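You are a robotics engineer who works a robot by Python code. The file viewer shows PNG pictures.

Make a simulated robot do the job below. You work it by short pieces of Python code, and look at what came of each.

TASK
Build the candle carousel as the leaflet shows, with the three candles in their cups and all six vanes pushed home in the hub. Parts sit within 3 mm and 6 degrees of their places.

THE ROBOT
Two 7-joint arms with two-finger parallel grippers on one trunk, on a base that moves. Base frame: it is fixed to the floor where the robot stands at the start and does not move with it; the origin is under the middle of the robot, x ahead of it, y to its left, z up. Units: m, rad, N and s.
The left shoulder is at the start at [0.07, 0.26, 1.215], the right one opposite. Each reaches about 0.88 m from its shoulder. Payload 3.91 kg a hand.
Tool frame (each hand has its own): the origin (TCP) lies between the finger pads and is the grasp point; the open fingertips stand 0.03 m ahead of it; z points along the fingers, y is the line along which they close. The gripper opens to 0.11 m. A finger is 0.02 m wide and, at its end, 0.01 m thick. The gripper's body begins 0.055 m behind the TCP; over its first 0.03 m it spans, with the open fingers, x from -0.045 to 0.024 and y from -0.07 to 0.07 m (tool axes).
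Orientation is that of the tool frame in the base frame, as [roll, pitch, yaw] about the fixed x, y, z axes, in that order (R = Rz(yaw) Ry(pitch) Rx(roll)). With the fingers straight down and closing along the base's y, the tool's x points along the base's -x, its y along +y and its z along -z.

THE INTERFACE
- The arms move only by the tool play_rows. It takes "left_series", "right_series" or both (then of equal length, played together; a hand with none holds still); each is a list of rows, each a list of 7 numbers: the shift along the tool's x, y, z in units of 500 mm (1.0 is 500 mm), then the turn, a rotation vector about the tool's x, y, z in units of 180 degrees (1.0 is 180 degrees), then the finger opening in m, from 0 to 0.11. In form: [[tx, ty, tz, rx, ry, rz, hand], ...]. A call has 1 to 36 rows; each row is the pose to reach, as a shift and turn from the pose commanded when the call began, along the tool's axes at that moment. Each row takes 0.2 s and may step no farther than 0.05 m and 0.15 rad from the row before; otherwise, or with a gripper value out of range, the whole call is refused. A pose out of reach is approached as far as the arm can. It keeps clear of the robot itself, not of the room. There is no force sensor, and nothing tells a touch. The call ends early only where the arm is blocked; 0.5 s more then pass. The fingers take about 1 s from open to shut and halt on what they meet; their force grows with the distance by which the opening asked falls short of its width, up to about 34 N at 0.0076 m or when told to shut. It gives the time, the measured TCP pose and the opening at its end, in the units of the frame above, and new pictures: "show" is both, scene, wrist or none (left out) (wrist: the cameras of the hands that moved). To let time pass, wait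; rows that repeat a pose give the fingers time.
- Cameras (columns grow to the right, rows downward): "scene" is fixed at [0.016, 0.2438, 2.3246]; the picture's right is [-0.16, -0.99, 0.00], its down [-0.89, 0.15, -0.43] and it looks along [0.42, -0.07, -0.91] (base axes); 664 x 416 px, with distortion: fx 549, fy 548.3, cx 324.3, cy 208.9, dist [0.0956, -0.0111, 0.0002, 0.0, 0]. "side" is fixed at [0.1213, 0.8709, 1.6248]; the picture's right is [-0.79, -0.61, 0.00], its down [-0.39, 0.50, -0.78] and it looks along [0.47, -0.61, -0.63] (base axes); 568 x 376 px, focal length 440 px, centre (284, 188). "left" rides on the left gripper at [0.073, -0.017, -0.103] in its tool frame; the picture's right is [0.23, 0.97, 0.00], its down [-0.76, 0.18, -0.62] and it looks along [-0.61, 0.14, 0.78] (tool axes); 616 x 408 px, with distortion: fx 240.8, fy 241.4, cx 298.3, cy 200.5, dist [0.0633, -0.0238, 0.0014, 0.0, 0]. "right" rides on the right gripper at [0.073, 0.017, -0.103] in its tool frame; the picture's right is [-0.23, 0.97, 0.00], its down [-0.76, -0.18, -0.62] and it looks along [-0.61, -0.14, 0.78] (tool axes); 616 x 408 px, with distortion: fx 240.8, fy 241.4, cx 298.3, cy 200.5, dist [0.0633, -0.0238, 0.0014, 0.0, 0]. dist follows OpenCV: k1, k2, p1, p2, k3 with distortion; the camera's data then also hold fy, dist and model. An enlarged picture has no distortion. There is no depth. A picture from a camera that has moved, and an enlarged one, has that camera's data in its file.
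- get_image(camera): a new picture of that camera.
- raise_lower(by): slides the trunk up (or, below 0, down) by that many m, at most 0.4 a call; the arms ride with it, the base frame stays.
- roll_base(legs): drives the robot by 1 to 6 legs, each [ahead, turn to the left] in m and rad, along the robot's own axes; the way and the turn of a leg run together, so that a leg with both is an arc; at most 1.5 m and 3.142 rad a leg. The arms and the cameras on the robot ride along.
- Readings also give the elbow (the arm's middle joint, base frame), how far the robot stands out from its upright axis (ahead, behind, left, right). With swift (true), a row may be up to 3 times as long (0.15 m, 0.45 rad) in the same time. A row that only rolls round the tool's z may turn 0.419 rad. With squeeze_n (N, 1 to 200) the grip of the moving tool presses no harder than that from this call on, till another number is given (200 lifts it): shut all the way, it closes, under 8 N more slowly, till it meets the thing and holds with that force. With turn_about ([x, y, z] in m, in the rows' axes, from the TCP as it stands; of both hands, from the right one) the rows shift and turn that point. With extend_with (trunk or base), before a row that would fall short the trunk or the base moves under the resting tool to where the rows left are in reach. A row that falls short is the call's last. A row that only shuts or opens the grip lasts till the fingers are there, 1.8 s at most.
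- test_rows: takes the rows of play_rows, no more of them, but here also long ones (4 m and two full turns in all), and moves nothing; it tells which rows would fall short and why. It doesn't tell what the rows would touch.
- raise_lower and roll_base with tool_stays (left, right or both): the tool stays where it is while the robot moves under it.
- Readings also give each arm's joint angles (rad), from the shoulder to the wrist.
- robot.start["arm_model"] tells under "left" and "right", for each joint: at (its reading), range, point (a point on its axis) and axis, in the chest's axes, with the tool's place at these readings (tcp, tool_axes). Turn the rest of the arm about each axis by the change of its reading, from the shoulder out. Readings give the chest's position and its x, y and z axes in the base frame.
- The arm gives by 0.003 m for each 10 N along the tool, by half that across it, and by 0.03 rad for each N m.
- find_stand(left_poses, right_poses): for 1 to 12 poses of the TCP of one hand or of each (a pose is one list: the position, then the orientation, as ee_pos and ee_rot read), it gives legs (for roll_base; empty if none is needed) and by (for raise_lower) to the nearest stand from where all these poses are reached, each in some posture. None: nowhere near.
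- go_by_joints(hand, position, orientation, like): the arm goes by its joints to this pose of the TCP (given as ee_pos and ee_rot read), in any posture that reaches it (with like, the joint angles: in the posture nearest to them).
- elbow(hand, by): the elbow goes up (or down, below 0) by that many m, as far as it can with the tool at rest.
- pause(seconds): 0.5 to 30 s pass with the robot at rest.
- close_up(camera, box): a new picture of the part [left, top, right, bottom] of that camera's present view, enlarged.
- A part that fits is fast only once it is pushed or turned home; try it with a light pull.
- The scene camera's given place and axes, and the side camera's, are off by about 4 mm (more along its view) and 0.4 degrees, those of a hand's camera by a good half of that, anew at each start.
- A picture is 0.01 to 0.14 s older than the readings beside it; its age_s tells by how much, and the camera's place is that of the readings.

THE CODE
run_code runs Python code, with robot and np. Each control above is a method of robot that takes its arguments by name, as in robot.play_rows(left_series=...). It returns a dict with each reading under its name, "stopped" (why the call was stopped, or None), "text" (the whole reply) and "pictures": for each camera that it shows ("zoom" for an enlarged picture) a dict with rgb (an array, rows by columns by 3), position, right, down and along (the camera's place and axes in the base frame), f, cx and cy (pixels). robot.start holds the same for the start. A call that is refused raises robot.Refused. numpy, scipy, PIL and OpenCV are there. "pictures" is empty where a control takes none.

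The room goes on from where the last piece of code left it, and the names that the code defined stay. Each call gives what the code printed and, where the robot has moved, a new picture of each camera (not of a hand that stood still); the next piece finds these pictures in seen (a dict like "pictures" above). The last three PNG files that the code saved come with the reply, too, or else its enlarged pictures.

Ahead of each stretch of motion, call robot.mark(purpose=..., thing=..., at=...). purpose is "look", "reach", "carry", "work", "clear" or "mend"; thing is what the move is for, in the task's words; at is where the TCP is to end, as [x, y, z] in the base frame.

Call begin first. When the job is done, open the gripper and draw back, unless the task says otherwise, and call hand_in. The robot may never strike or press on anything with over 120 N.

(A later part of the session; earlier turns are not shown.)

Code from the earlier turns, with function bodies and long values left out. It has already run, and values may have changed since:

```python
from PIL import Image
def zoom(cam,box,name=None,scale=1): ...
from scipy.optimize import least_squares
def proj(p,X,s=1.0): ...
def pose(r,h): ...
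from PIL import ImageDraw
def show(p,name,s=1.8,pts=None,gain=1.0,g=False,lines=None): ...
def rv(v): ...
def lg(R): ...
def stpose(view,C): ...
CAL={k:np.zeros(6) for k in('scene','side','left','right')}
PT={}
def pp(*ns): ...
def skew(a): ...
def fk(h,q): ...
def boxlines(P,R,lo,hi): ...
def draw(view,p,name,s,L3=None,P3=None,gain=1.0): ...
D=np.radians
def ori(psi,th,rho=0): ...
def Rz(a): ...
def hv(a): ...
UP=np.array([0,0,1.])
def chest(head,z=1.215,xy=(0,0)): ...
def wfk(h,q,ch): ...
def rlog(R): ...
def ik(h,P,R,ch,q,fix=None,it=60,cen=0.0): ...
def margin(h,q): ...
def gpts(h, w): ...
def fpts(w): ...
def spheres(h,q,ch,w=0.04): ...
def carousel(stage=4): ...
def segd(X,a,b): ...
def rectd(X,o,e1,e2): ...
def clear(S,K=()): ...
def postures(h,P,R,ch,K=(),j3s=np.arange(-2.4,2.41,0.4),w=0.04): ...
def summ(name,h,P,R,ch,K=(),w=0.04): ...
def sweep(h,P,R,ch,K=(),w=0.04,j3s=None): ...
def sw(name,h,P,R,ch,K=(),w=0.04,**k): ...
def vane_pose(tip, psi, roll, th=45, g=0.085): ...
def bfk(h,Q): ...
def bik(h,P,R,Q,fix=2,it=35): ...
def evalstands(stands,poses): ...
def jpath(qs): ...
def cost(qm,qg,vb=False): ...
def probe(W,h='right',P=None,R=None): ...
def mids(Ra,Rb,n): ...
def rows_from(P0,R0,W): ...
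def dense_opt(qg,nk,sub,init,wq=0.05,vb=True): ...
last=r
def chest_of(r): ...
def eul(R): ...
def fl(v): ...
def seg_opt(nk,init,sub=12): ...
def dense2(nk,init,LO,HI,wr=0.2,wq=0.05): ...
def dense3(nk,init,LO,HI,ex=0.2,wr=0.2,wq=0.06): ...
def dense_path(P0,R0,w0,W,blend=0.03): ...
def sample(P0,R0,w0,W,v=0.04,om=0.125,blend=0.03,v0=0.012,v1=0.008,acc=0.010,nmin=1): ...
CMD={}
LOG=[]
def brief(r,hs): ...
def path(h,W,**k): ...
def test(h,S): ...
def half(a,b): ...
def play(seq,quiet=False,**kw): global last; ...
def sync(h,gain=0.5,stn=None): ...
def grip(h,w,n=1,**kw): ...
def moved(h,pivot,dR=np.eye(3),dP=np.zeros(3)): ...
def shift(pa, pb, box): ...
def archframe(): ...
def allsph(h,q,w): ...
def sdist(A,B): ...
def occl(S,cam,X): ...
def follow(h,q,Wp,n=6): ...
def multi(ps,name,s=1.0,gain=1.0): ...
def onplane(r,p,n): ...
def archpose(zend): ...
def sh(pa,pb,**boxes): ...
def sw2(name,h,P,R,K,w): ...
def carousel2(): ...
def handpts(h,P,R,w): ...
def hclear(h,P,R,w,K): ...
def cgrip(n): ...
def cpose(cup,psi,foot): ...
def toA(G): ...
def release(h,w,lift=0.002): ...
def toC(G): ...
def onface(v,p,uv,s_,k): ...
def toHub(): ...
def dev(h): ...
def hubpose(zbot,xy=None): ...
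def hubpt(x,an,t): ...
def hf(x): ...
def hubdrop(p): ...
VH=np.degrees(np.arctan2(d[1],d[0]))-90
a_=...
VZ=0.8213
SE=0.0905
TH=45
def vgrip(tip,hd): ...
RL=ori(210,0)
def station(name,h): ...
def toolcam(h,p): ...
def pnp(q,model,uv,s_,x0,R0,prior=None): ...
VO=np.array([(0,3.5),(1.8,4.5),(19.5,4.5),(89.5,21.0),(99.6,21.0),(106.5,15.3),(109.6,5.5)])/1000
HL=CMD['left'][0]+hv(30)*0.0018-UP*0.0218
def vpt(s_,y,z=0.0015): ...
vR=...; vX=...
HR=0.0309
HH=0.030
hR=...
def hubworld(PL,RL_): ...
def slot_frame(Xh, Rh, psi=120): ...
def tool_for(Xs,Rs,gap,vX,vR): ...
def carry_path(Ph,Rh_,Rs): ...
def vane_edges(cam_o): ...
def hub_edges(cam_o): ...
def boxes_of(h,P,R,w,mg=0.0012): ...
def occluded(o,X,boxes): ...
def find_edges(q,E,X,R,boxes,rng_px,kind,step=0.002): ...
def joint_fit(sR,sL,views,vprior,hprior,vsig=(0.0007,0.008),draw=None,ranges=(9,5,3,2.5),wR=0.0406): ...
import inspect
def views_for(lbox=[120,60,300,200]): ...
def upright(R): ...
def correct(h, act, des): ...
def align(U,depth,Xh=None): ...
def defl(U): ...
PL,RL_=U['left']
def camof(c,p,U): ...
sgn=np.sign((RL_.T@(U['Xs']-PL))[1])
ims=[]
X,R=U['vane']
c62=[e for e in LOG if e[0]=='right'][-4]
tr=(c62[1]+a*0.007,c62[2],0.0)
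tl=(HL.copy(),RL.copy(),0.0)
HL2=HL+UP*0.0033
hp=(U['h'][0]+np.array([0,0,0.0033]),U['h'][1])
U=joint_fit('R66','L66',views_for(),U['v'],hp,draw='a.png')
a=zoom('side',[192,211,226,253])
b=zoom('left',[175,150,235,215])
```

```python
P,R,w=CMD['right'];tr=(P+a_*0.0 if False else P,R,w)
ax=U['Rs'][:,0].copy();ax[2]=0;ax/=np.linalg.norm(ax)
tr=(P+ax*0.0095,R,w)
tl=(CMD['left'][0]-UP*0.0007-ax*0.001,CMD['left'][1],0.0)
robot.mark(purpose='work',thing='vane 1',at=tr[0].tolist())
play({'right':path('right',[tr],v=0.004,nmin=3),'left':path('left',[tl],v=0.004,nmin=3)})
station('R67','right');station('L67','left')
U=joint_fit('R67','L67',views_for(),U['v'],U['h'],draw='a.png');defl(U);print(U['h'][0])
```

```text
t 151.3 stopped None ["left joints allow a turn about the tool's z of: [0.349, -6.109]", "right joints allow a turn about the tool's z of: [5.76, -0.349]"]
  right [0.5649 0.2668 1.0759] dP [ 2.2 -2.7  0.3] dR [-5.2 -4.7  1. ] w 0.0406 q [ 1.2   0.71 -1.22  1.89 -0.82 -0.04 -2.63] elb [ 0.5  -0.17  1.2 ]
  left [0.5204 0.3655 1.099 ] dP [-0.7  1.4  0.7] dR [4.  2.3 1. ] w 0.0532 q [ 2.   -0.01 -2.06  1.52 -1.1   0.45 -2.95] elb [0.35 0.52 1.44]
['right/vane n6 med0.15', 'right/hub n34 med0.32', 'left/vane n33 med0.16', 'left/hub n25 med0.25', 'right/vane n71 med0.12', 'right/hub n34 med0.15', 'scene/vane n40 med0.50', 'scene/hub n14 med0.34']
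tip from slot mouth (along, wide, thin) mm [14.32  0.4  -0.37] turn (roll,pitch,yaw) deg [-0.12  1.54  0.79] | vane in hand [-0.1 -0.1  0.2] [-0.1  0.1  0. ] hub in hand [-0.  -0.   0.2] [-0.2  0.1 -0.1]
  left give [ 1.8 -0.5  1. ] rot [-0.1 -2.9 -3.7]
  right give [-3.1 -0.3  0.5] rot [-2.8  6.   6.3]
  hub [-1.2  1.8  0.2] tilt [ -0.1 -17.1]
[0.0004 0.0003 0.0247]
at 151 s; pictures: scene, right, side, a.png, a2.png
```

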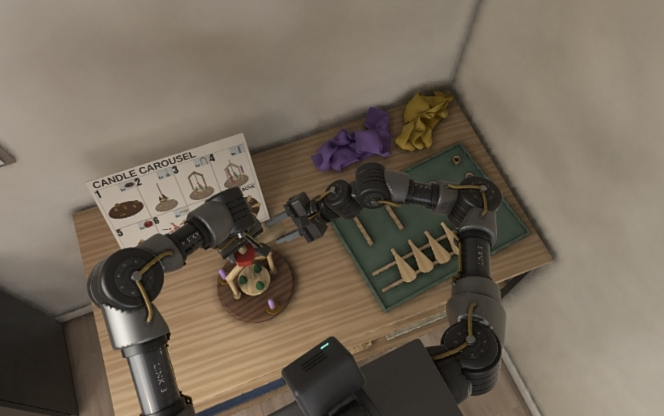

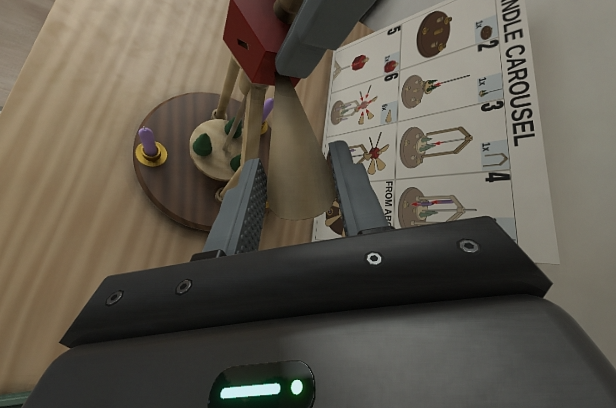

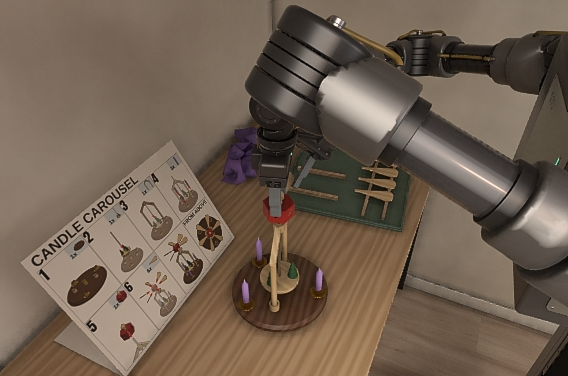

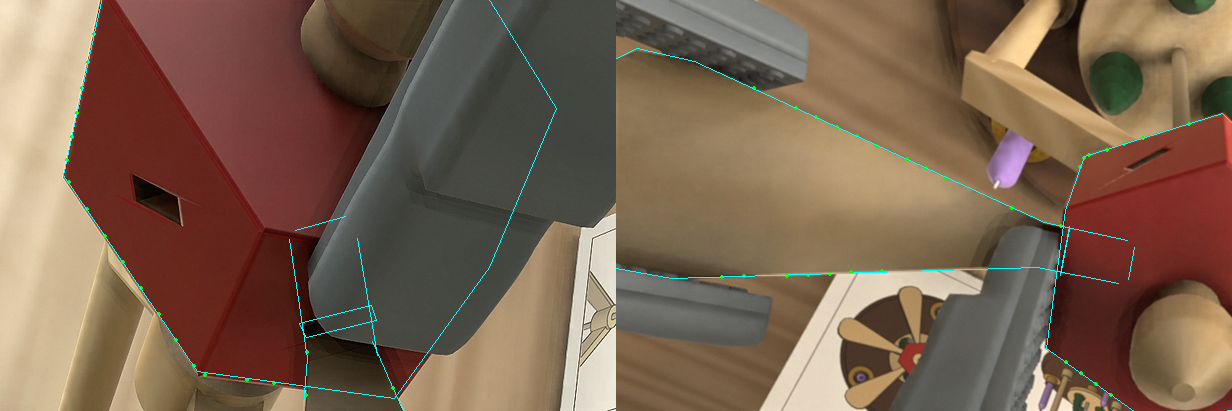

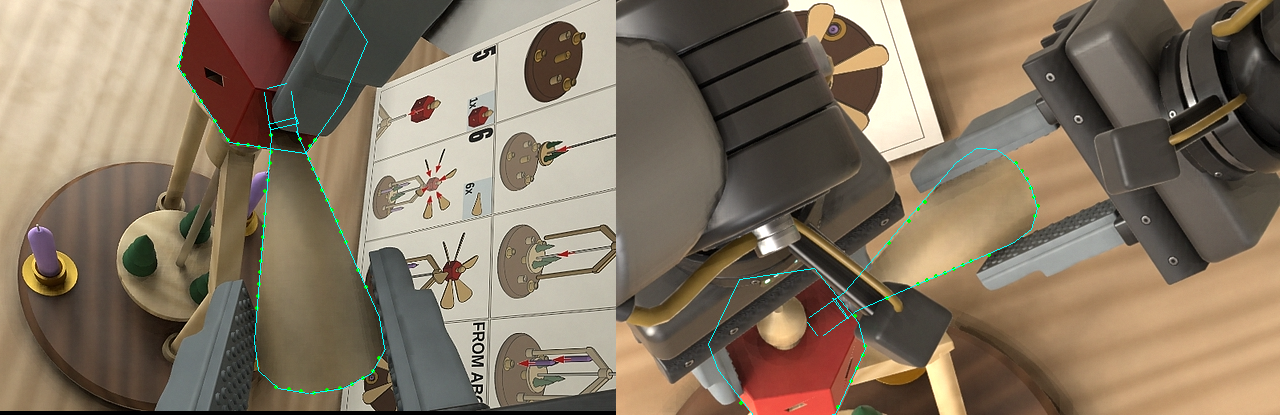

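```python
tl,tr=align(U,0.018)
for h,t in(('left',tl),('right',tr)): print(h,((t[0]-CMD[h][0])*1000).round(1),(lg(t[1]@CMD[h][1].T)*1000).round(1))
robot.mark(purpose='work',thing='vane 1',at=tr[0].tolist())
play({'right':path('right',[tr],v=0.003,nmin=3),'left':path('left',[tl],v=0.003,nmin=3)})
station('R68','right');station('L68','left')
U=joint_fit('R68','L68',views_for(),U['v'],U['h'],draw='a.png');defl(U);print(U['h'][0],np.degrees(lg(hR.T@U['h'][1])))
```

```text
left [ 1.2 -1.4 -0.2] [-17.1   0.1   0. ]
right [ 0.1  1.2 -0.8] [ 7.8 16.8  4.2]
t 152.2 stopped None ["left joints allow a turn about the tool's z of: [0.349, -6.109]", "right joints allow a turn about the tool's z of: [5.76, -0.349]"]
  right [0.563  0.2665 1.0748] dP [ 0.3 -4.3  0. ] dR [-10.1  -8.2  -2.2] w 0.0406 q [ 1.19  0.71 -1.22  1.89 -0.81 -0.03 -2.62] elb [ 0.5  -0.17  1.2 ]
  left [0.5203 0.3652 1.099 ] dP [-2.   2.5  0.9] dR [18.2  5.2  2.9] w 0.0532 q [ 1.99 -0.01 -2.06  1.52 -1.1   0.46 -2.95] elb [0.35 0.53 1.44]
['right/vane n7 med0.12', 'right/hub n30 med0.25', 'left/vane n43 med0.16', 'left/hub n27 med0.23', 'right/vane n78 med0.13', 'right/hub n35 med0.20', 'scene/vane n41 med0.32', 'scene/hub n13 med0.17']
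tip from slot mouth (along, wide, thin) mm [14.41  0.35 -0.69] turn (roll,pitch,yaw) deg [0.3  1.4  0.41] | vane in hand [-0.  -0.1  0.1] [-0.   0.1  0.1] hub in hand [-0.  -0.1  0.1] [-0.1  0.1 -0. ]
  left give [3.5 0.  1.6] rot [ -4.6 -16.   -8.3]
  right give [-4.4  0.6  0.8] rot [-3.  13.4  5.6]
  hub [-1.5  1.4  0.1] tilt [  2.6 -17. ]
[0.0004 0.0002 0.0249] [-0.6655  0.4806 -0.2703]
at 152 s; pictures: scene, side, a.png, a2.png
```

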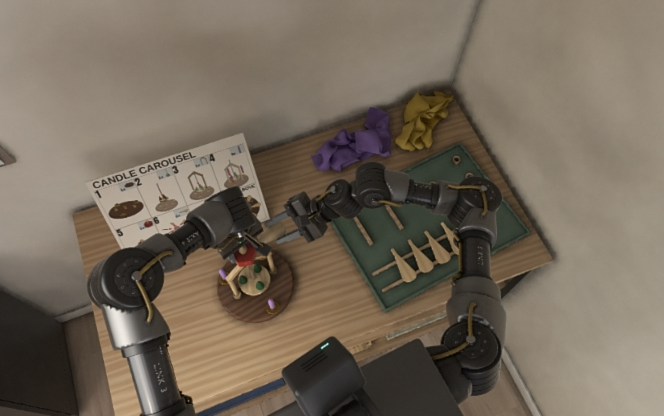

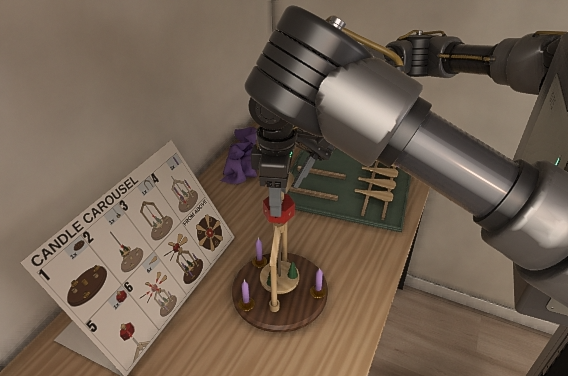

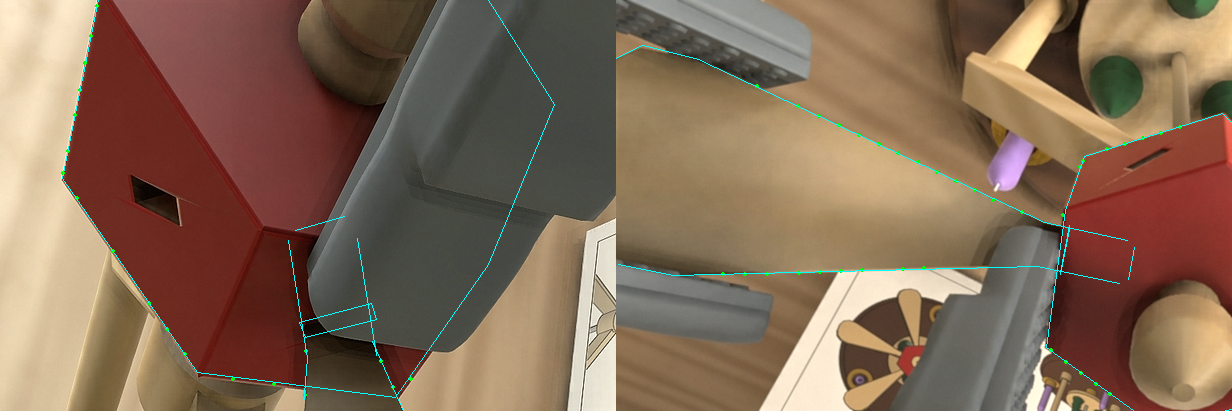

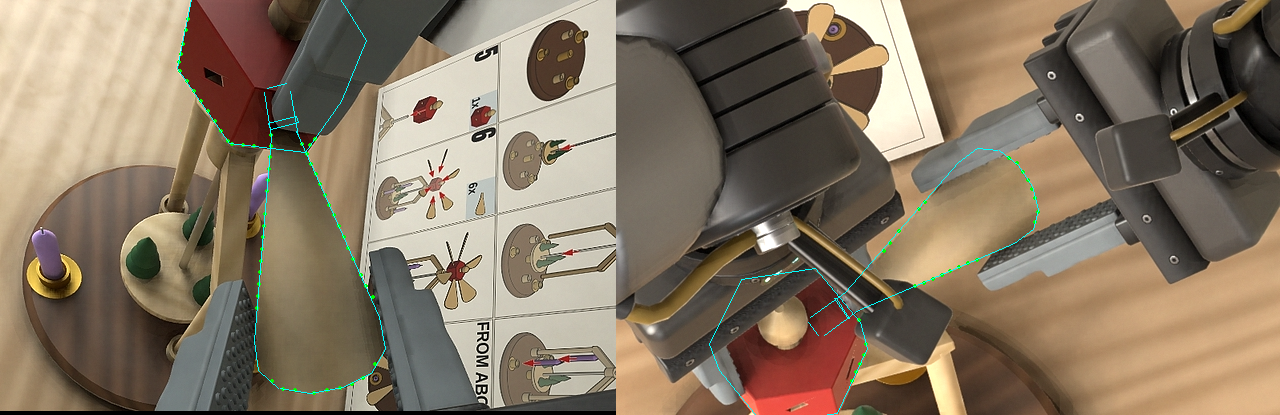

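```python
tl,tr=align(U,0.0148)
n_=np.cross(UP,ax);Xs=U['Xs']
def rot_about(t,piv,v): 
    dR=rv(v);return (piv+dR@(t[0]-piv),dR@t[1],t[2])
tl=rot_about(tl,Xs,n_*0.003);tr=rot_about(tr,Xs,-n_*0.005)
for h,t in(('left',tl),('right',tr)): print(h,((t[0]-CMD[h][0])*1000).round(1),(lg(t[1]@CMD[h][1].T)*1000).round(1))
print(n_)
robot.mark(purpose='work',thing='vane 1',at=tr[0].tolist())
play({'right':path('right',[tr],v=0.003,nmin=4),'left':path('left',[tl],v=0.003,nmin=4)})
station('R69','right');station('L69','left')
U=joint_fit('R69','L69',views_for(),U['v'],U['h'],draw='a.png');defl(U);print(U['h'][0],np.degrees(lg(hR.T@U['h'][1])))
```

```text
left [ 1.4 -0.8 -0.1] [-19.6  -4.1  -0. ]
right [ 2.1 -1.2 -0.3] [10.8  7.4  8.2]
[-0.866  -0.5001  0.    ]
t 153.3 stopped None ["left joints allow a turn about the tool's z of: [0.349, -6.109]", "right joints allow a turn about the tool's z of: [5.76, -0.349]"]
  right [0.5671 0.2661 1.0736] dP [ 2.3 -3.5 -0.9] dR [-12.1  -6.8   1.3] w 0.0406 q [ 1.19  0.71 -1.22  1.87 -0.81  0.   -2.64] elb [ 0.5  -0.18  1.2 ]
  left [0.5213 0.3659 1.0998] dP [-2.4  4.   1.8] dR [23.9 13.   5.9] w 0.0532 q [ 1.99 -0.01 -2.06  1.51 -1.09  0.46 -2.95] elb [0.35 0.53 1.44]
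['right/vane n10 med0.37', 'right/hub n33 med0.28', 'left/vane n36 med0.09', 'left/hub n28 med0.13', 'right/vane n77 med0.12', 'right/hub n37 med0.17', 'scene/vane n44 med0.49', 'scene/hub n13 med0.32']
tip from slot mouth (along, wide, thin) mm [14.43  0.26 -0.43] turn (roll,pitch,yaw) deg [0.05 0.26 0.15] | vane in hand [-0.2  0.   0.1] [-0.1  0.2 -0. ] hub in hand [-0.  -0.1  0.1] [-0.1  0.1 -0. ]
  left give [ 4.1 -0.4  1.7] rot [ -2.3 -24.9 -11.3]
  right give [-3.8  0.3  0.1] rot [-0.3 10.9  8.9]
  hub [-0.2  0.9  0.2] tilt [ 4.  -6.6]
[0.0003 0.0002 0.025 ] [-0.7654  0.6037 -0.2803]
at 153 s; pictures: scene, side, a.png, a2.png
```

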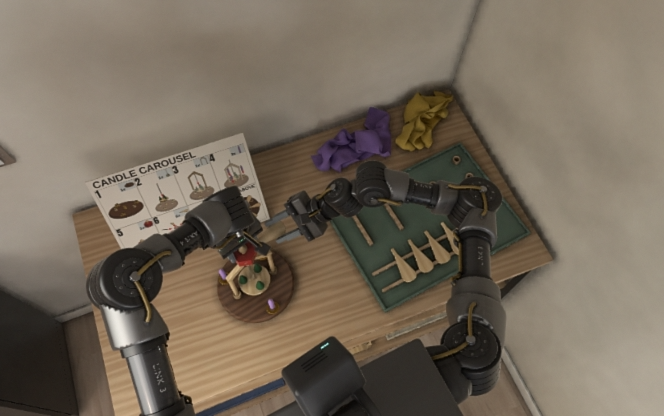

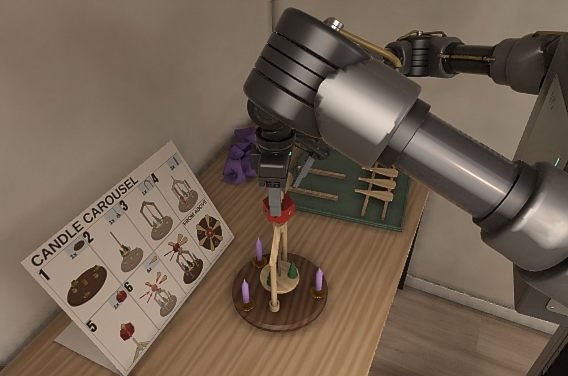

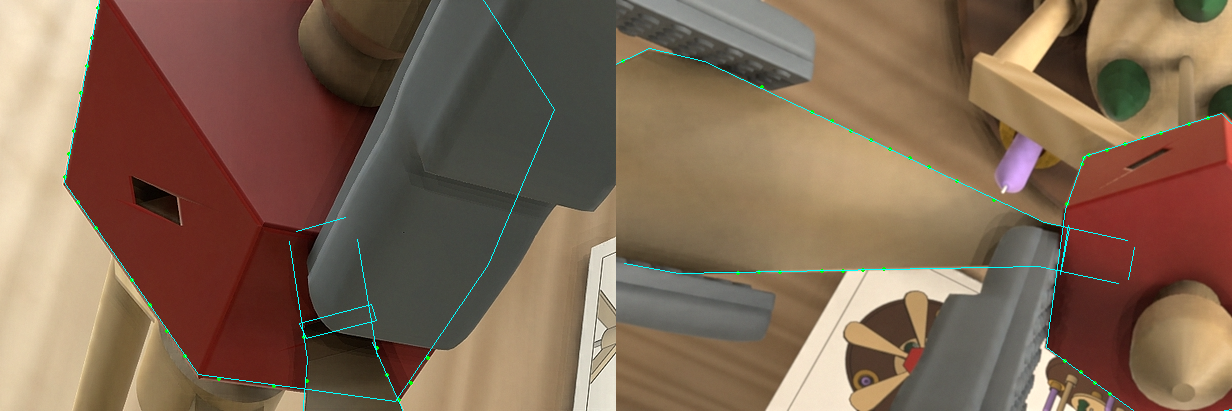

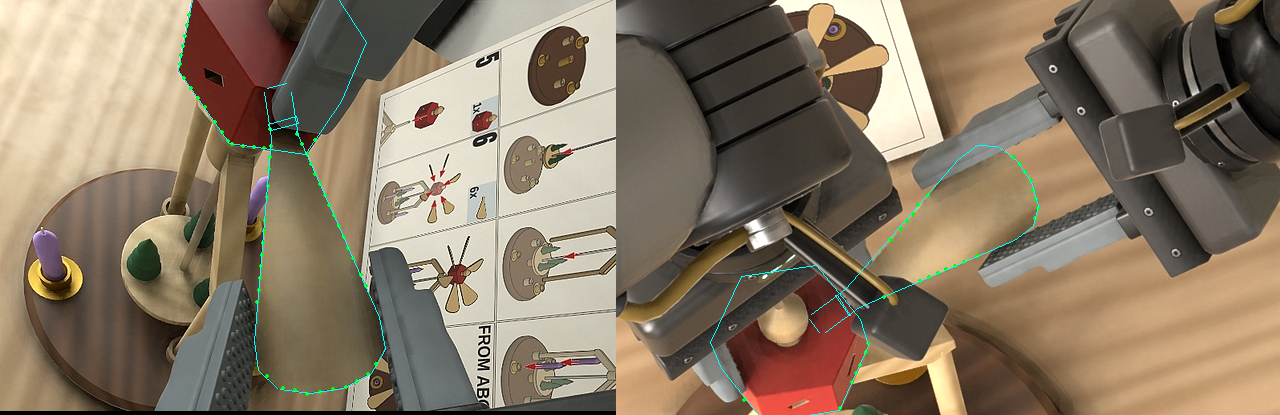

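```python
print({k:np.round(v,4) for k,v in PT.items() if not k.startswith('V')})
a=zoom('side',[192,211,226,253])
img=a['rgb'].astype(float)
import cv2
# candle centres from purple blobs
m=(img[...,2]>img[...,1]+18)&(img[...,2]>70)
n,lab,st,cen=cv2.connectedComponentsWithStats(m.astype(np.uint8))
print([(cen[i].round(2),st[i,4]) for i in range(1,n) if st[i,4]>20])
m=(img[...,0]>img[...,1]*2.2)&(img[...,0]>80)
n,lab,st,cen2=cv2.connectedComponentsWithStats(m.astype(np.uint8))
print([(cen2[i].round(2),st[i,4]) for i in range(1,n) if st[i,4]>200])
LEAF=a
```

```text
{'Lpada': array([ 0.01  , -0.0552,  0.0281]), 'Lpadb': array([-0.0101, -0.0552,  0.0281]), 'Lpadc': array([0.01  , 0.0552, 0.0281]), 'Lpadd': array([-0.01  ,  0.0552,  0.0281]), 'Rpada': array([ 0.01  , -0.0552,  0.0281]), 'Rpadb': array([-0.01  , -0.0552,  0.0281]), 'Rpadc': array([0.0101, 0.0552, 0.0281]), 'Rpadd': array([-0.0101,  0.0552,  0.0281]), 'bear': array([0.5198, 0.3636, 0.8441]), 'bore': array([ 0.703 , -0.1037,  0.827 ]), 'c1': array([ 0.8207, -0.3039,  0.8847]), 'c2': array([ 0.755 , -0.3272,  0.8847]), 'c3': array([ 0.6889, -0.3502,  0.8848]), 'cupA': array([0.5478, 0.4466, 0.8353]), 'knob': array([ 0.6191, -0.3578,  0.868 ]), 'legF': array([0.6994, 0.0869, 0.8279]), 'legN': array([0.5868, 0.0469, 0.8279]), 'rail1': array([ 0.6185, -0.0883,  0.8198]), 'roofF': array([ 0.7563, -0.0544,  0.8327]), 'roofN': array([ 0.6304, -0.0986,  0.832 ]), 'sockL': array([0.4932, 0.417 , 0.8362]), 'sockR': array([0.5465, 0.3102, 0.8362]), 'trayFL': array([0.7187, 0.1355, 0.8136]), 'trayFR': array([ 0.8833, -0.3344,  0.8135]), 'trayNL': array([0.3789, 0.0178, 0.8136]), 'trayNR': array([ 0.5494, -0.4525,  0.8136]), 'tree1': array([ 0.7663, -0.1965,  0.8955]), 'tree2': array([ 0.7332, -0.2341,  0.896 ]), 'tree3':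 array([ 0.7164, -0.1869,  0.8966]), 'cupB': array([0.603 , 0.3357, 0.8353]), 'cupC': array([0.4415, 0.3242, 0.8354]), 'Rpade': array([ 0.01  , -0.0227,  0.0281]), 'Rpadf': array([-0.01  , -0.0227,  0.0281]), 'Rpadg': array([0.01  , 0.0227, 0.0281]), 'shfoot': array([ 0.7387, -0.206 ,  0.8457]), 'shtop': array([ 0.7388, -0.2054,  1.0525]), 'h_foot': array([0.5202, 0.3628, 0.8994]), 'h_t1': array([0.4944, 0.3484, 0.9513]), 'h_t2': array([0.5186, 0.3921, 0.9507]), 'h_t3': array([0.5444, 0.3492, 0.9517]), 'h_top': array([0.5188, 0.3645, 1.1079]), 'top': array([0.5194, 0.3638, 1.0644])}
[(array([202.32, 182.43]), np.int32(28))]
[(array([290.59, 195.83]), np.int32(2612)), (array([  4.69, 335.4 ]), np.int32(280))]
at 153 s; pictures: 353_zoom.png
```

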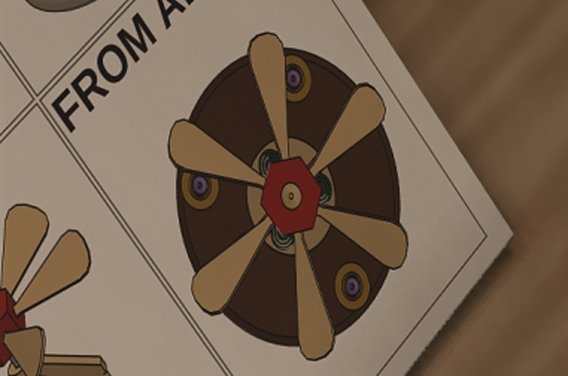

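```python
from scipy.ndimage import map_coordinates,gaussian_filter
g=LEAF['rgb'].astype(float).mean(2)
C0=np.array([0.5198,0.3636]);cups=np.array([PT[k][:2]-C0 for k in('cupA','cupB','cupC')])*1000
uv=(np.array([(733,197),(500,464),(880,715),(728,490)])+.5)/2.5-.5
best=None
import itertools
for perm in itertools.permutations(range(3)):
    Wp=np.vstack([cups[list(perm)],[0,0]]);A_,res,_,_=np.linalg.lstsq(np.c_[Wp,np.ones(4)],uv,rcond=None)
    print(perm,res.sum().round(2),np.linalg.det(A_[:2]).round(2))
    if np.linalg.det(A_[:2])<0 and(best is None or res.sum()<best[0]): best=(res.sum(),Wp,A_)
Wp=best[1]
tips=(np.array([(665,82),(941,228),(1008,650),(790,900),(500,768),(433,320)])+.5)/2.5-.5
def Hm(x): return np.array([[x[0],x[1],x[2]],[x[3],x[4],x[5]],[x[6],x[7],1]])
def ap(H,P): q=np.c_[P,np.ones(len(P))]@H.T;return q[:,:2]/q[:,2:]
x0=np.r_[best[2].T.ravel(),0,0,119,0]
t0=ap(np.linalg.inv(Hm(x0)),tips);an=np.arctan2(t0[:,1],t0[:,0]);print(np.degrees(an).round(1),np.linalg.norm(t0,axis=1).round(1))
k=np.round((an-an[0])/(np.pi/3));x0[9]=an[0]
def f(x): return np.r_[(ap(Hm(x),Wp)-uv).ravel()*2,(ap(Hm(x),x[8]*np.c_[np.cos(x[9]+k*np.pi/3),np.sin(x[9]+k*np.pi/3)])-tips).ravel()]
s=least_squares(f,x0);x=s.x;print(x[8],s.fun.round(2));H=Hm(x)
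ims=[]
for j in range(6):
    th=x[9]+j*np.pi/3;e1=np.array([np.cos(th),np.sin(th)]);e2=np.array([-e1[1],e1[0]])
    ss,tt=np.meshgrid(np.arange(0,130,.1),np.arange(25,-25,-.1));q=ap(H,ss.ravel()[:,None]*e1+tt.ravel()[:,None]*e2)
    ims.append(np.stack([map_coordinates(LEAF['rgb'][...,c].astype(float),[q[:,1],q[:,0]],order=3) for c in range(3)],-1).reshape(*ss.shape,3))
M_=np.clip(np.mean(ims,0)*1.7,0,255).astype(np.uint8);im=Image.fromarray(M_);d=ImageDraw.Draw(im)
for dep,col in((14.4,(0,255,255)),(18,(0,0,255))):
    for sg in(-1,1): d.line([((26.9-dep+s_*1000)*10,250+sg*(w_*1000*np.cos(D(35))+.86)*10) for s_,w_ in VO]+[((26.9-dep+109.6)*10,250)],fill=col)
d.line([(269,95),(269,405)],fill=(255,255,0));im.save('a.png')
```

```text
(0, 1, 2) 0.46 1.38
(0, 2, 1) 402.36 -1.36
(1, 0, 2) 0.87 -1.38
(1, 2, 0) 383.53 1.36
(2, 0, 1) 533.82 1.36
(2, 1, 0) 514.58 -1.37
[  -5.5  -61.8 -127.5  175.   118.4   52. ] [122.9 117.6 117.2 123.5 124.1 122.2]
122.19752121278417 [-1.15 -2.37  2.96 -0.16 -0.95  0.6   0.26  0.18 -0.3  -1.35  1.42  5.3   0.01 -4.13  1.26  2.69 -2.63 -2.93 -1.98  3.91]
at 153 s; pictures: a.png
```

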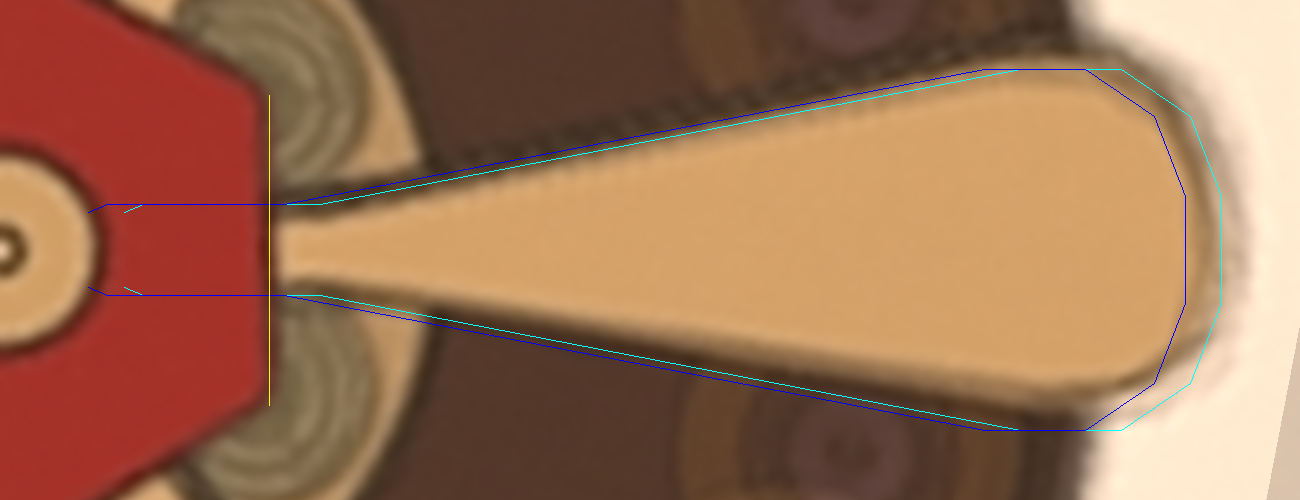

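```python
rgb=LEAF['rgb'].astype(float)
feat=rgb[...,0]-rgb[...,2]*1.3   # tan and red high, paper and outline low
gs=gaussian_filter(rgb[...,1],1.0)
# candle centres by symmetry of the purple ring
def centre(u0,rad=7):
    ang=np.linspace(0,np.pi,24,endpoint=False);rr=np.arange(1,rad,.5);dx=(rr[:,None]*np.cos(ang)).ravel();dy=(rr[:,None]*np.sin(ang)).ravel()
    ch=gaussian_filter(rgb[...,2],.7)
    f=lambda u:map_coordinates(ch,[u[1]+dy,u[0]+dx],order=3)-map_coordinates(ch,[u[1]-dy,u[0]-dx],order=3)
    return least_squares(f,u0,diff_step=1e-4).x
uv2=np.array([centre(u,9) for u in uv]);print(uv2-uv)
def samp(H,th0,S_,T_,ch):
    out=[]
    for j in range(6):
        th=th0+j*np.pi/3;e1=np.array([np.cos(th),np.sin(th)]);e2=np.array([-e1[1],e1[0]]);q=ap(H,S_[:,None]*e1+T_[:,None]*e2)
        out.append(map_coordinates(ch,[q[:,1],q[:,0]],order=1))
    return np.array(out)
ss,tt=np.meshgrid(np.arange(0,128,1.),np.arange(-22,22.1,1.));ss=ss.ravel();tt=tt.ravel()
mk=((ss>108)|(ss<29)&(np.abs(tt)<ss*.55)|((ss>40)&(ss<68)&(np.abs(tt)<16)));ss,tt=ss[mk],tt[mk]
xx=x.copy()
for sg in(3,1.5,.8):
    ch=gaussian_filter(rgb[...,1],sg)
    def f(y):
        H=Hm(y);I=samp(H,x[9],ss,tt,ch);I=I/I.mean(1,keepdims=True)
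        return np.r_[((I-I.mean(0))).ravel(),(ap(H,Wp)-uv2).ravel()*.7]
    s=least_squares(f,xx[:8],x_scale=[.01,.01,1,.01,.01,1,1e-4,1e-4],diff_step=None);xx[:8]=s.x
H=Hm(xx);print((ap(H,Wp)-uv2).round(2),ap(np.linalg.inv(H),uv2).round(1),np.linalg.norm(ap(np.linalg.inv(H),uv2),axis=1))
ss,tt=np.meshgrid(np.arange(0,130,.1),np.arange(25,-25,-.1))
M_=np.stack([samp(H,x[9],ss.ravel(),tt.ravel(),rgb[...,c]).mean(0).reshape(ss.shape) for c in range(3)],-1)
im=Image.fromarray(np.clip(M_*1.7,0,255).astype(np.uint8));im.save('b.png');d=ImageDraw.Draw(im)
for dep,col in((14.4,(0,255,255)),(18,(0,0,255))):
    for sg in(-1,1): d.line([((26.9-dep+s_*1000)*10,250+sg*(w_*1000*np.cos(D(35))+.86)*10) for s_,w_ in VO]+[((26.9-dep+109.6)*10,250)],fill=col)
d.line([(269,95),(269,405)],fill=(255,255,0));im.save('a.png')
pr=M_[240:260,:,1].mean(0);print('hub line',200+pr[200:350].argmin(),'tip line',1100+pr[1100:1290].argmin())
```

```text
[[ 0.1856 -0.6105]
 [-0.1652 -0.5901]
 [ 0.2155  0.1854]
 [-0.2044 -0.0052]]
[[ 0.06 -0.23]
 [ 0.05 -0.27]
 [ 0.01 -0.13]
 [ 0.2  -0.06]] [[ 83.1 -27.8]
 [ 27.8  83.1]
 [-78.4 -39.3]
 [  0.    0.2]] [87.6086 87.6052 87.7141  0.2052]
hub line 262 tip line 1212
at 153 s; pictures: b.png, a.png
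```

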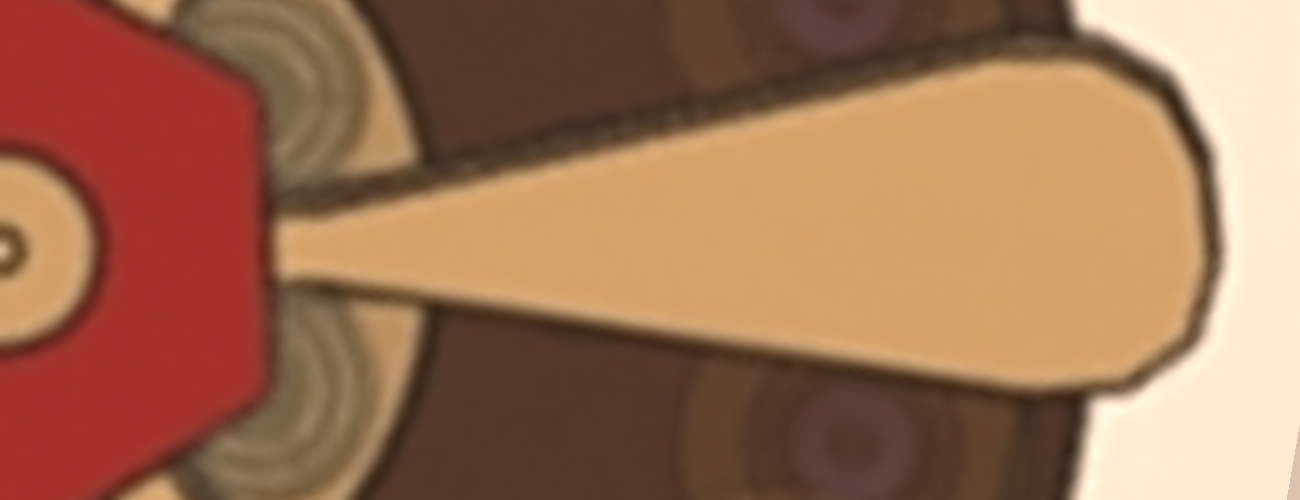

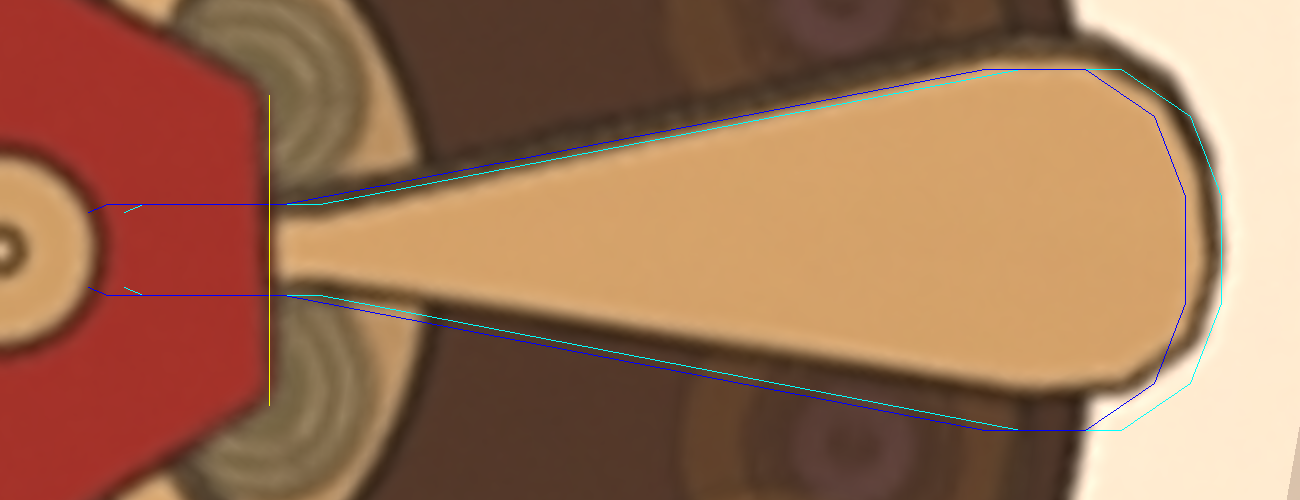

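```python
DEP=0.0144
tr=(c62[1]+ax*0.0084-UP*0.0005,c62[2],0.0);tl=(HL2-UP*0.001,RL.copy(),0.0)
robot.mark(purpose='work',thing='vane 1',at=tr[0].tolist())
play({'right':path('right',[tr],v=0.004,nmin=3),'left':path('left',[tl],v=0.004,nmin=3)})
station('R70','right');station('L70','left')
vw=views_for()
for i in range(4): U=joint_fit('R70','L70',vw,U['v'],U['h'],draw='a.png' if i==3 else None)
defl(U);print(U['h'][0],np.degrees(lg(hR.T@U['h'][1])),U['v'][0]-vX,np.degrees(lg(vR.T@U['v'][1])))
```

```text
t 154.1 stopped None ["left joints allow a turn about the tool's z of: [0.349, -5.934]", "right joints allow a turn about the tool's z of: [5.76, -0.349]"]
  right [0.565  0.2641 1.076 ] dP [-1.8  1.5  0.9] dR [-2.  -0.8  8.5] w 0.0406 q [ 1.19  0.71 -1.22  1.88 -0.81 -0.02 -2.64] elb [ 0.5  -0.17  1.2 ]
  left [0.52   0.3639 1.0988] dP [-0.6 -1.1  0.8] dR [-6.1 -4.7  2. ] w 0.0532 q [ 1.99 -0.01 -2.05  1.52 -1.09  0.44 -2.94] elb [0.35 0.53 1.44]
['right/vane n8 med0.34', 'right/hub n38 med0.32', 'left/vane n40 med0.26', 'left/hub n28 med0.17', 'right/vane n77 med0.12', 'right/hub n35 med0.20', 'scene/vane n41 med0.30', 'scene/hub n10 med0.25']
tip from slot mouth (along, wide, thin) mm [14.43  0.42 -0.93] turn (roll,pitch,yaw) deg [0.1  1.35 0.73] | vane in hand [ 0.  -0.1 -0.1] [-0.1  0.   0.1] hub in hand [ 0.  -0.1 -0. ] [-0.1  0.1  0. ]
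['right/vane n9 med0.36', 'right/hub n35 med0.19', 'left/vane n39 med0.24', 'left/hub n28 med0.17', 'right/vane n76 med0.13', 'right/hub n37 med0.18', 'scene/vane n37 med0.23', 'scene/hub n11 med0.19']
tip from slot mouth (along, wide, thin) mm [14.38  0.39 -0.96] turn (roll,pitch,yaw) deg [0.09 1.47 0.78] | vane in hand [-0.  -0.   0.1] [-0.  0.  0.] hub in hand [ 0. -0. -0.] [-0.1  0.   0. ]
['right/vane n7 med0.30', 'right/hub n35 med0.23', 'left/vane n40 med0.26', 'left/hub n29 med0.16', 'right/vane n71 med0.11', 'right/hub n35 med0.19', 'scene/vane n40 med0.37', 'scene/hub n13 med0.14']
tip from slot mouth (along, wide, thin) mm [14.38  0.37 -0.91] turn (roll,pitch,yaw) deg [0.05 1.56 0.78] | vane in hand [ 0.  0. -0.] [-0.1 -0.  -0. ] hub in hand [ 0. -0. -0.] [-0.1  0.   0. ]
['right/vane n7 med0.27', 'right/hub n37 med0.21', 'left/vane n38 med0.22', 'left/hub n28 med0.16', 'right/vane n75 med0.13', 'right/hub n34 med0.19', 'scene/vane n38 med0.28', 'scene/hub n12 med0.15']
tip from slot mouth (along, wide, thin) mm [14.39  0.36 -0.92] turn (roll,pitch,yaw) deg [-0.    1.61  0.79] | vane in hand [-0.  0.  0.] [-0.1  0.  -0. ] hub in hand [ 0.   0.  -0.1] [-0.  0.  0.]
  left give [-1.3  0.6  1.9] rot [-0.4  4.1  5.7]
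  right give [2.3 0.5 0.4] rot [-0.5 -1.6  8.1]
  hub [-1.2 -1.3 -0.2] tilt [ -6.3 -20.5]
[ 0.0005 -0.      0.0248] [-1.1418  0.7658 -0.1978] [-0.0007  0.      0.0009] [-0.4326  1.5502 -0.0097]
at 154 s; pictures: scene, side, a.png, a2.png
```

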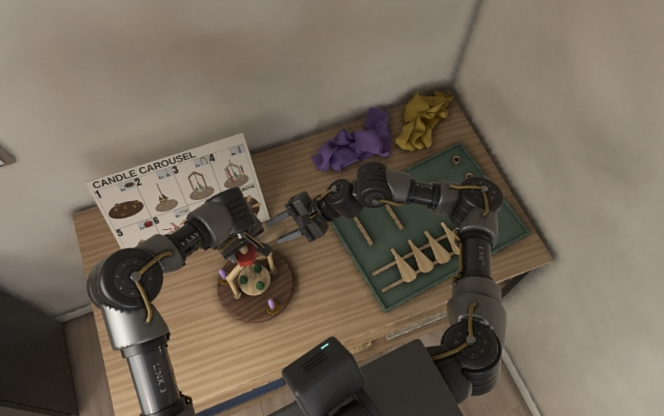

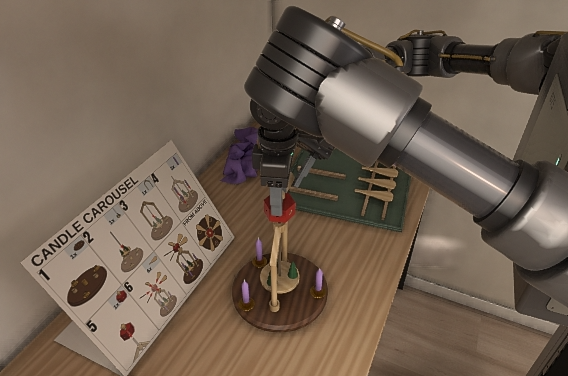

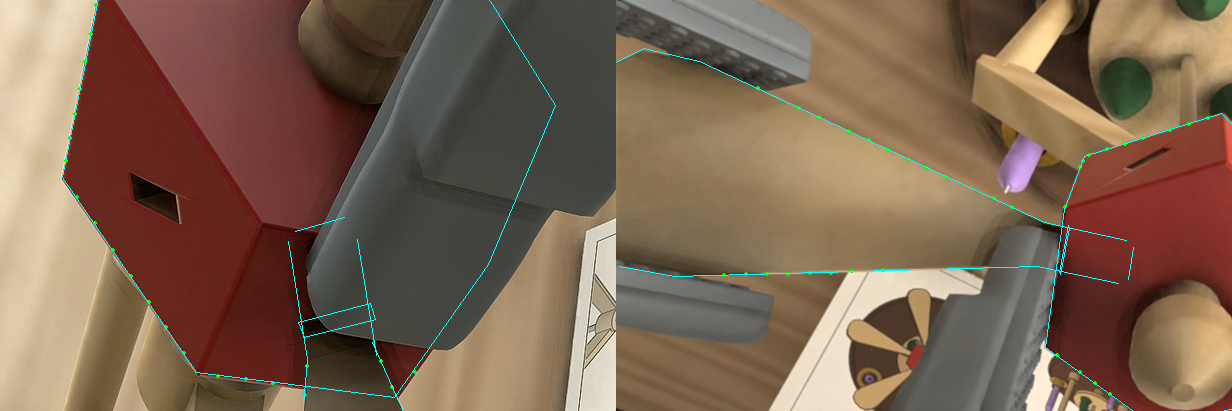

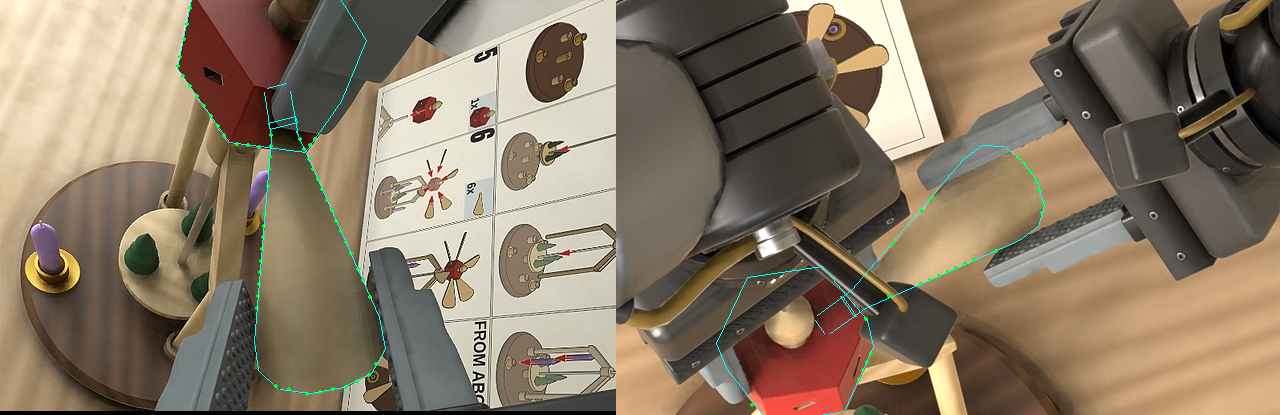

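```python
b=zoom('left',[230,90,380,215]);q=camof('left',b,U);X,R=U['hub']
L=[]
rc=0.0269/np.cos(D(30))
for z in(0,-0.030): L.append(proj(q,X+np.array([hv(60*k)*rc+UP*z for k in range(7)])@R.T)*2)
for k in range(6):
    Xs_,Rs_=slot_frame(X,R,120+60*k)
    if Rs_[:,0]@(q['position']-Xs_)<0: L.append(proj(q,Xs_+np.array([(0,.005,.0017),(0,-.005,.0017),(0,-.005,-.0017),(0,.005,-.0017),(0,.005,.0017)])@Rs_.T)*2)
L.append(proj(q,X+np.array([(0,0,0),(0,0,.0285)])@R.T)*2)
show(b,'a.png',2,lines=L,gain=1.4)
print({k:v for k,v in PT.items() if k.startswith('V')})
```

```text
{'V1': array([ 0.6346, -0.2587,  0.8229]), 'V2': array([ 0.616 , -0.2034,  0.8229]), 'V3': array([ 0.5969, -0.1491,  0.8229]), 'V4': array([ 0.5777, -0.094 ,  0.8229]), 'V5': array([ 0.5584, -0.0395,  0.8229]), 'V6': array([0.5385, 0.0165, 0.8228])}
at 154 s; pictures: a.png
```

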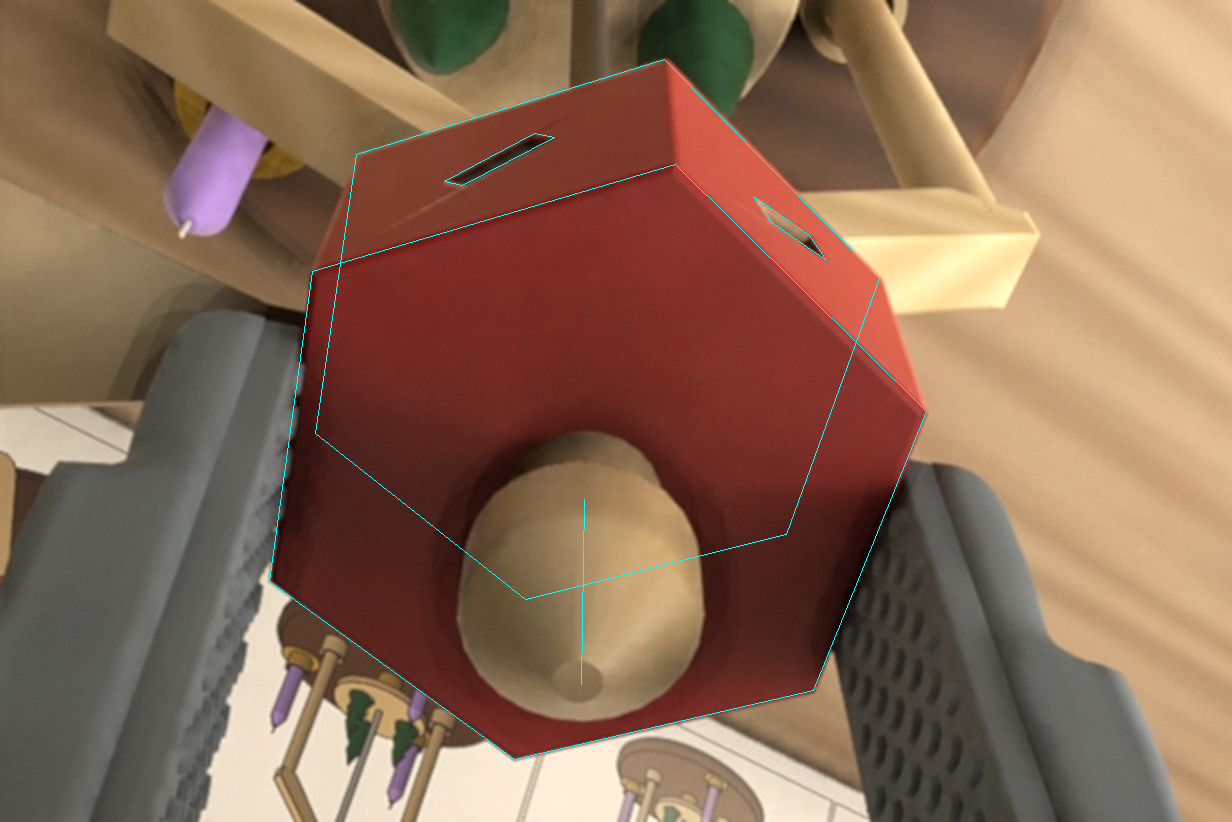

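```python
HBOX=[230,90,380,215]
def fit_hub(h0,draw=None):
    b=zoom('left',HBOX);t=toolcam('left',b);x=np.zeros(6)
    bx=boxes_of('left',np.zeros(3),np.eye(3),0.0532)
    un=lambda x:(h0[0]+x[:3],h0[1]@rv(x[3:]))
    g=gaussian_filter(b['rgb'].astype(float),(.8,.8,0))
    for rg in(5,3,2):
        X,R=un(x);co=R.T@(t['position']-X);kb=[(X,R,np.array([-.011,-.011,0]),np.array([.011,.011,.029]))]
        m_=find_edges(t,hub_edges(co),X,R,bx+kb,rg,'hub',0.001)
        vis=[hv(30+60*k)@co>0.0269 for k in range(6)]
        E=[(HR*hv(60*k),HR*hv(60*k+60)) for k in range(6) if vis[k]]+[(HR*hv(60*k),HR*hv(60*k)-UP*HH) for k in range(6) if vis[k] and vis[k-1]]
        m_+=find_edges(t,E,X,R,bx+kb,rg,'vane',0.001)
        Pm,uv_,nn=[np.array(z) for z in zip(*m_)]
        f=lambda x:np.r_[((proj(t,un(x)[0]+Pm@un(x)[1].T)-uv_)*nn).sum(1),x[:3]/.002,x[3:]/.03]
        s=least_squares(f,x,x_scale=.001,loss='soft_l1',f_scale=.3);x=s.x
    X,R=un(x);print('hub in hand',(X*1000).round(2),np.degrees(lg(hR.T@R)).round(2),len(Pm),np.median(np.abs(s.fun[:-6])).round(2),'knob px',(proj(t,(X+R@np.array([0,0,.0285]))[None])*2).round(1))
    return X,R
hh=fit_hub(U['h'])
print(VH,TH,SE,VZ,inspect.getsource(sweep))
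```

```text
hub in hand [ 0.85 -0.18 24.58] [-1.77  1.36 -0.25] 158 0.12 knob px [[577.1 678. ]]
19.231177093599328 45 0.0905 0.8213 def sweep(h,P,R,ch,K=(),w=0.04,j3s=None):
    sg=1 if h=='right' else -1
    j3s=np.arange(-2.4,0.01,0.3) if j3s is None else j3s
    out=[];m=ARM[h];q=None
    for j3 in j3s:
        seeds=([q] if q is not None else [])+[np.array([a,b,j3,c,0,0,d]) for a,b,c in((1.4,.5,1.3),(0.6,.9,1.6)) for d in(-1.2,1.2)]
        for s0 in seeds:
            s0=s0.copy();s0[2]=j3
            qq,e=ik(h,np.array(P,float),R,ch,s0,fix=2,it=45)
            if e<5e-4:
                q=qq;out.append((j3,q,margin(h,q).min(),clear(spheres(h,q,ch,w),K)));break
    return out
at 154 s; pictures: 363_zoom.png
```

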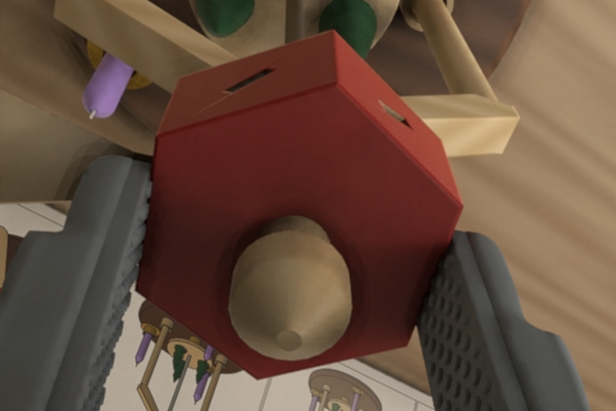

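```python
robot.mark(purpose='clear',thing='vane 1',at=CMD['right'][0].tolist())
grip('right',0.049)
print(last['right_width'],last['left_width'],pose(last,'left')[0]-CMD['left'][0],lg(pose(last,'left')[1]@CMD['left'][1].T))
hh=fit_hub(hh)
station('L71','left');PL,RL_=stpose('L71',CAL);print(PL+RL_@hh[0],(RL_@hh[1])[:,2])
multi([zoom('right',[190,0,400,230]),zoom('left',[120,60,380,230])],'a.png',1,1.4)
```

```text
t 154.9 stopped None ["right joints allow a turn about the tool's z of: [5.76, -0.349]"]
  right [0.5665 0.2624 1.0741] dP [-0.3 -0.2 -1. ] dR [-0.6  1.8 -2.5] w 0.0487 q [ 1.19  0.72 -1.22  1.88 -0.81 -0.03 -2.64] elb [ 0.5  -0.18  1.2 ]
0.0487 0.0532 [-0.0016 -0.0012  0.0011] [-0.0099  0.      0.003 ]
hub in hand [ 0.85 -0.17 24.58] [-1.8   1.34 -0.27] 153 0.14 knob px [[577. 678.]]
[0.5185 0.3633 1.0751] [-0.0052 -0.0326  0.9995]
at 155 s; pictures: scene, right, side, a.png
```

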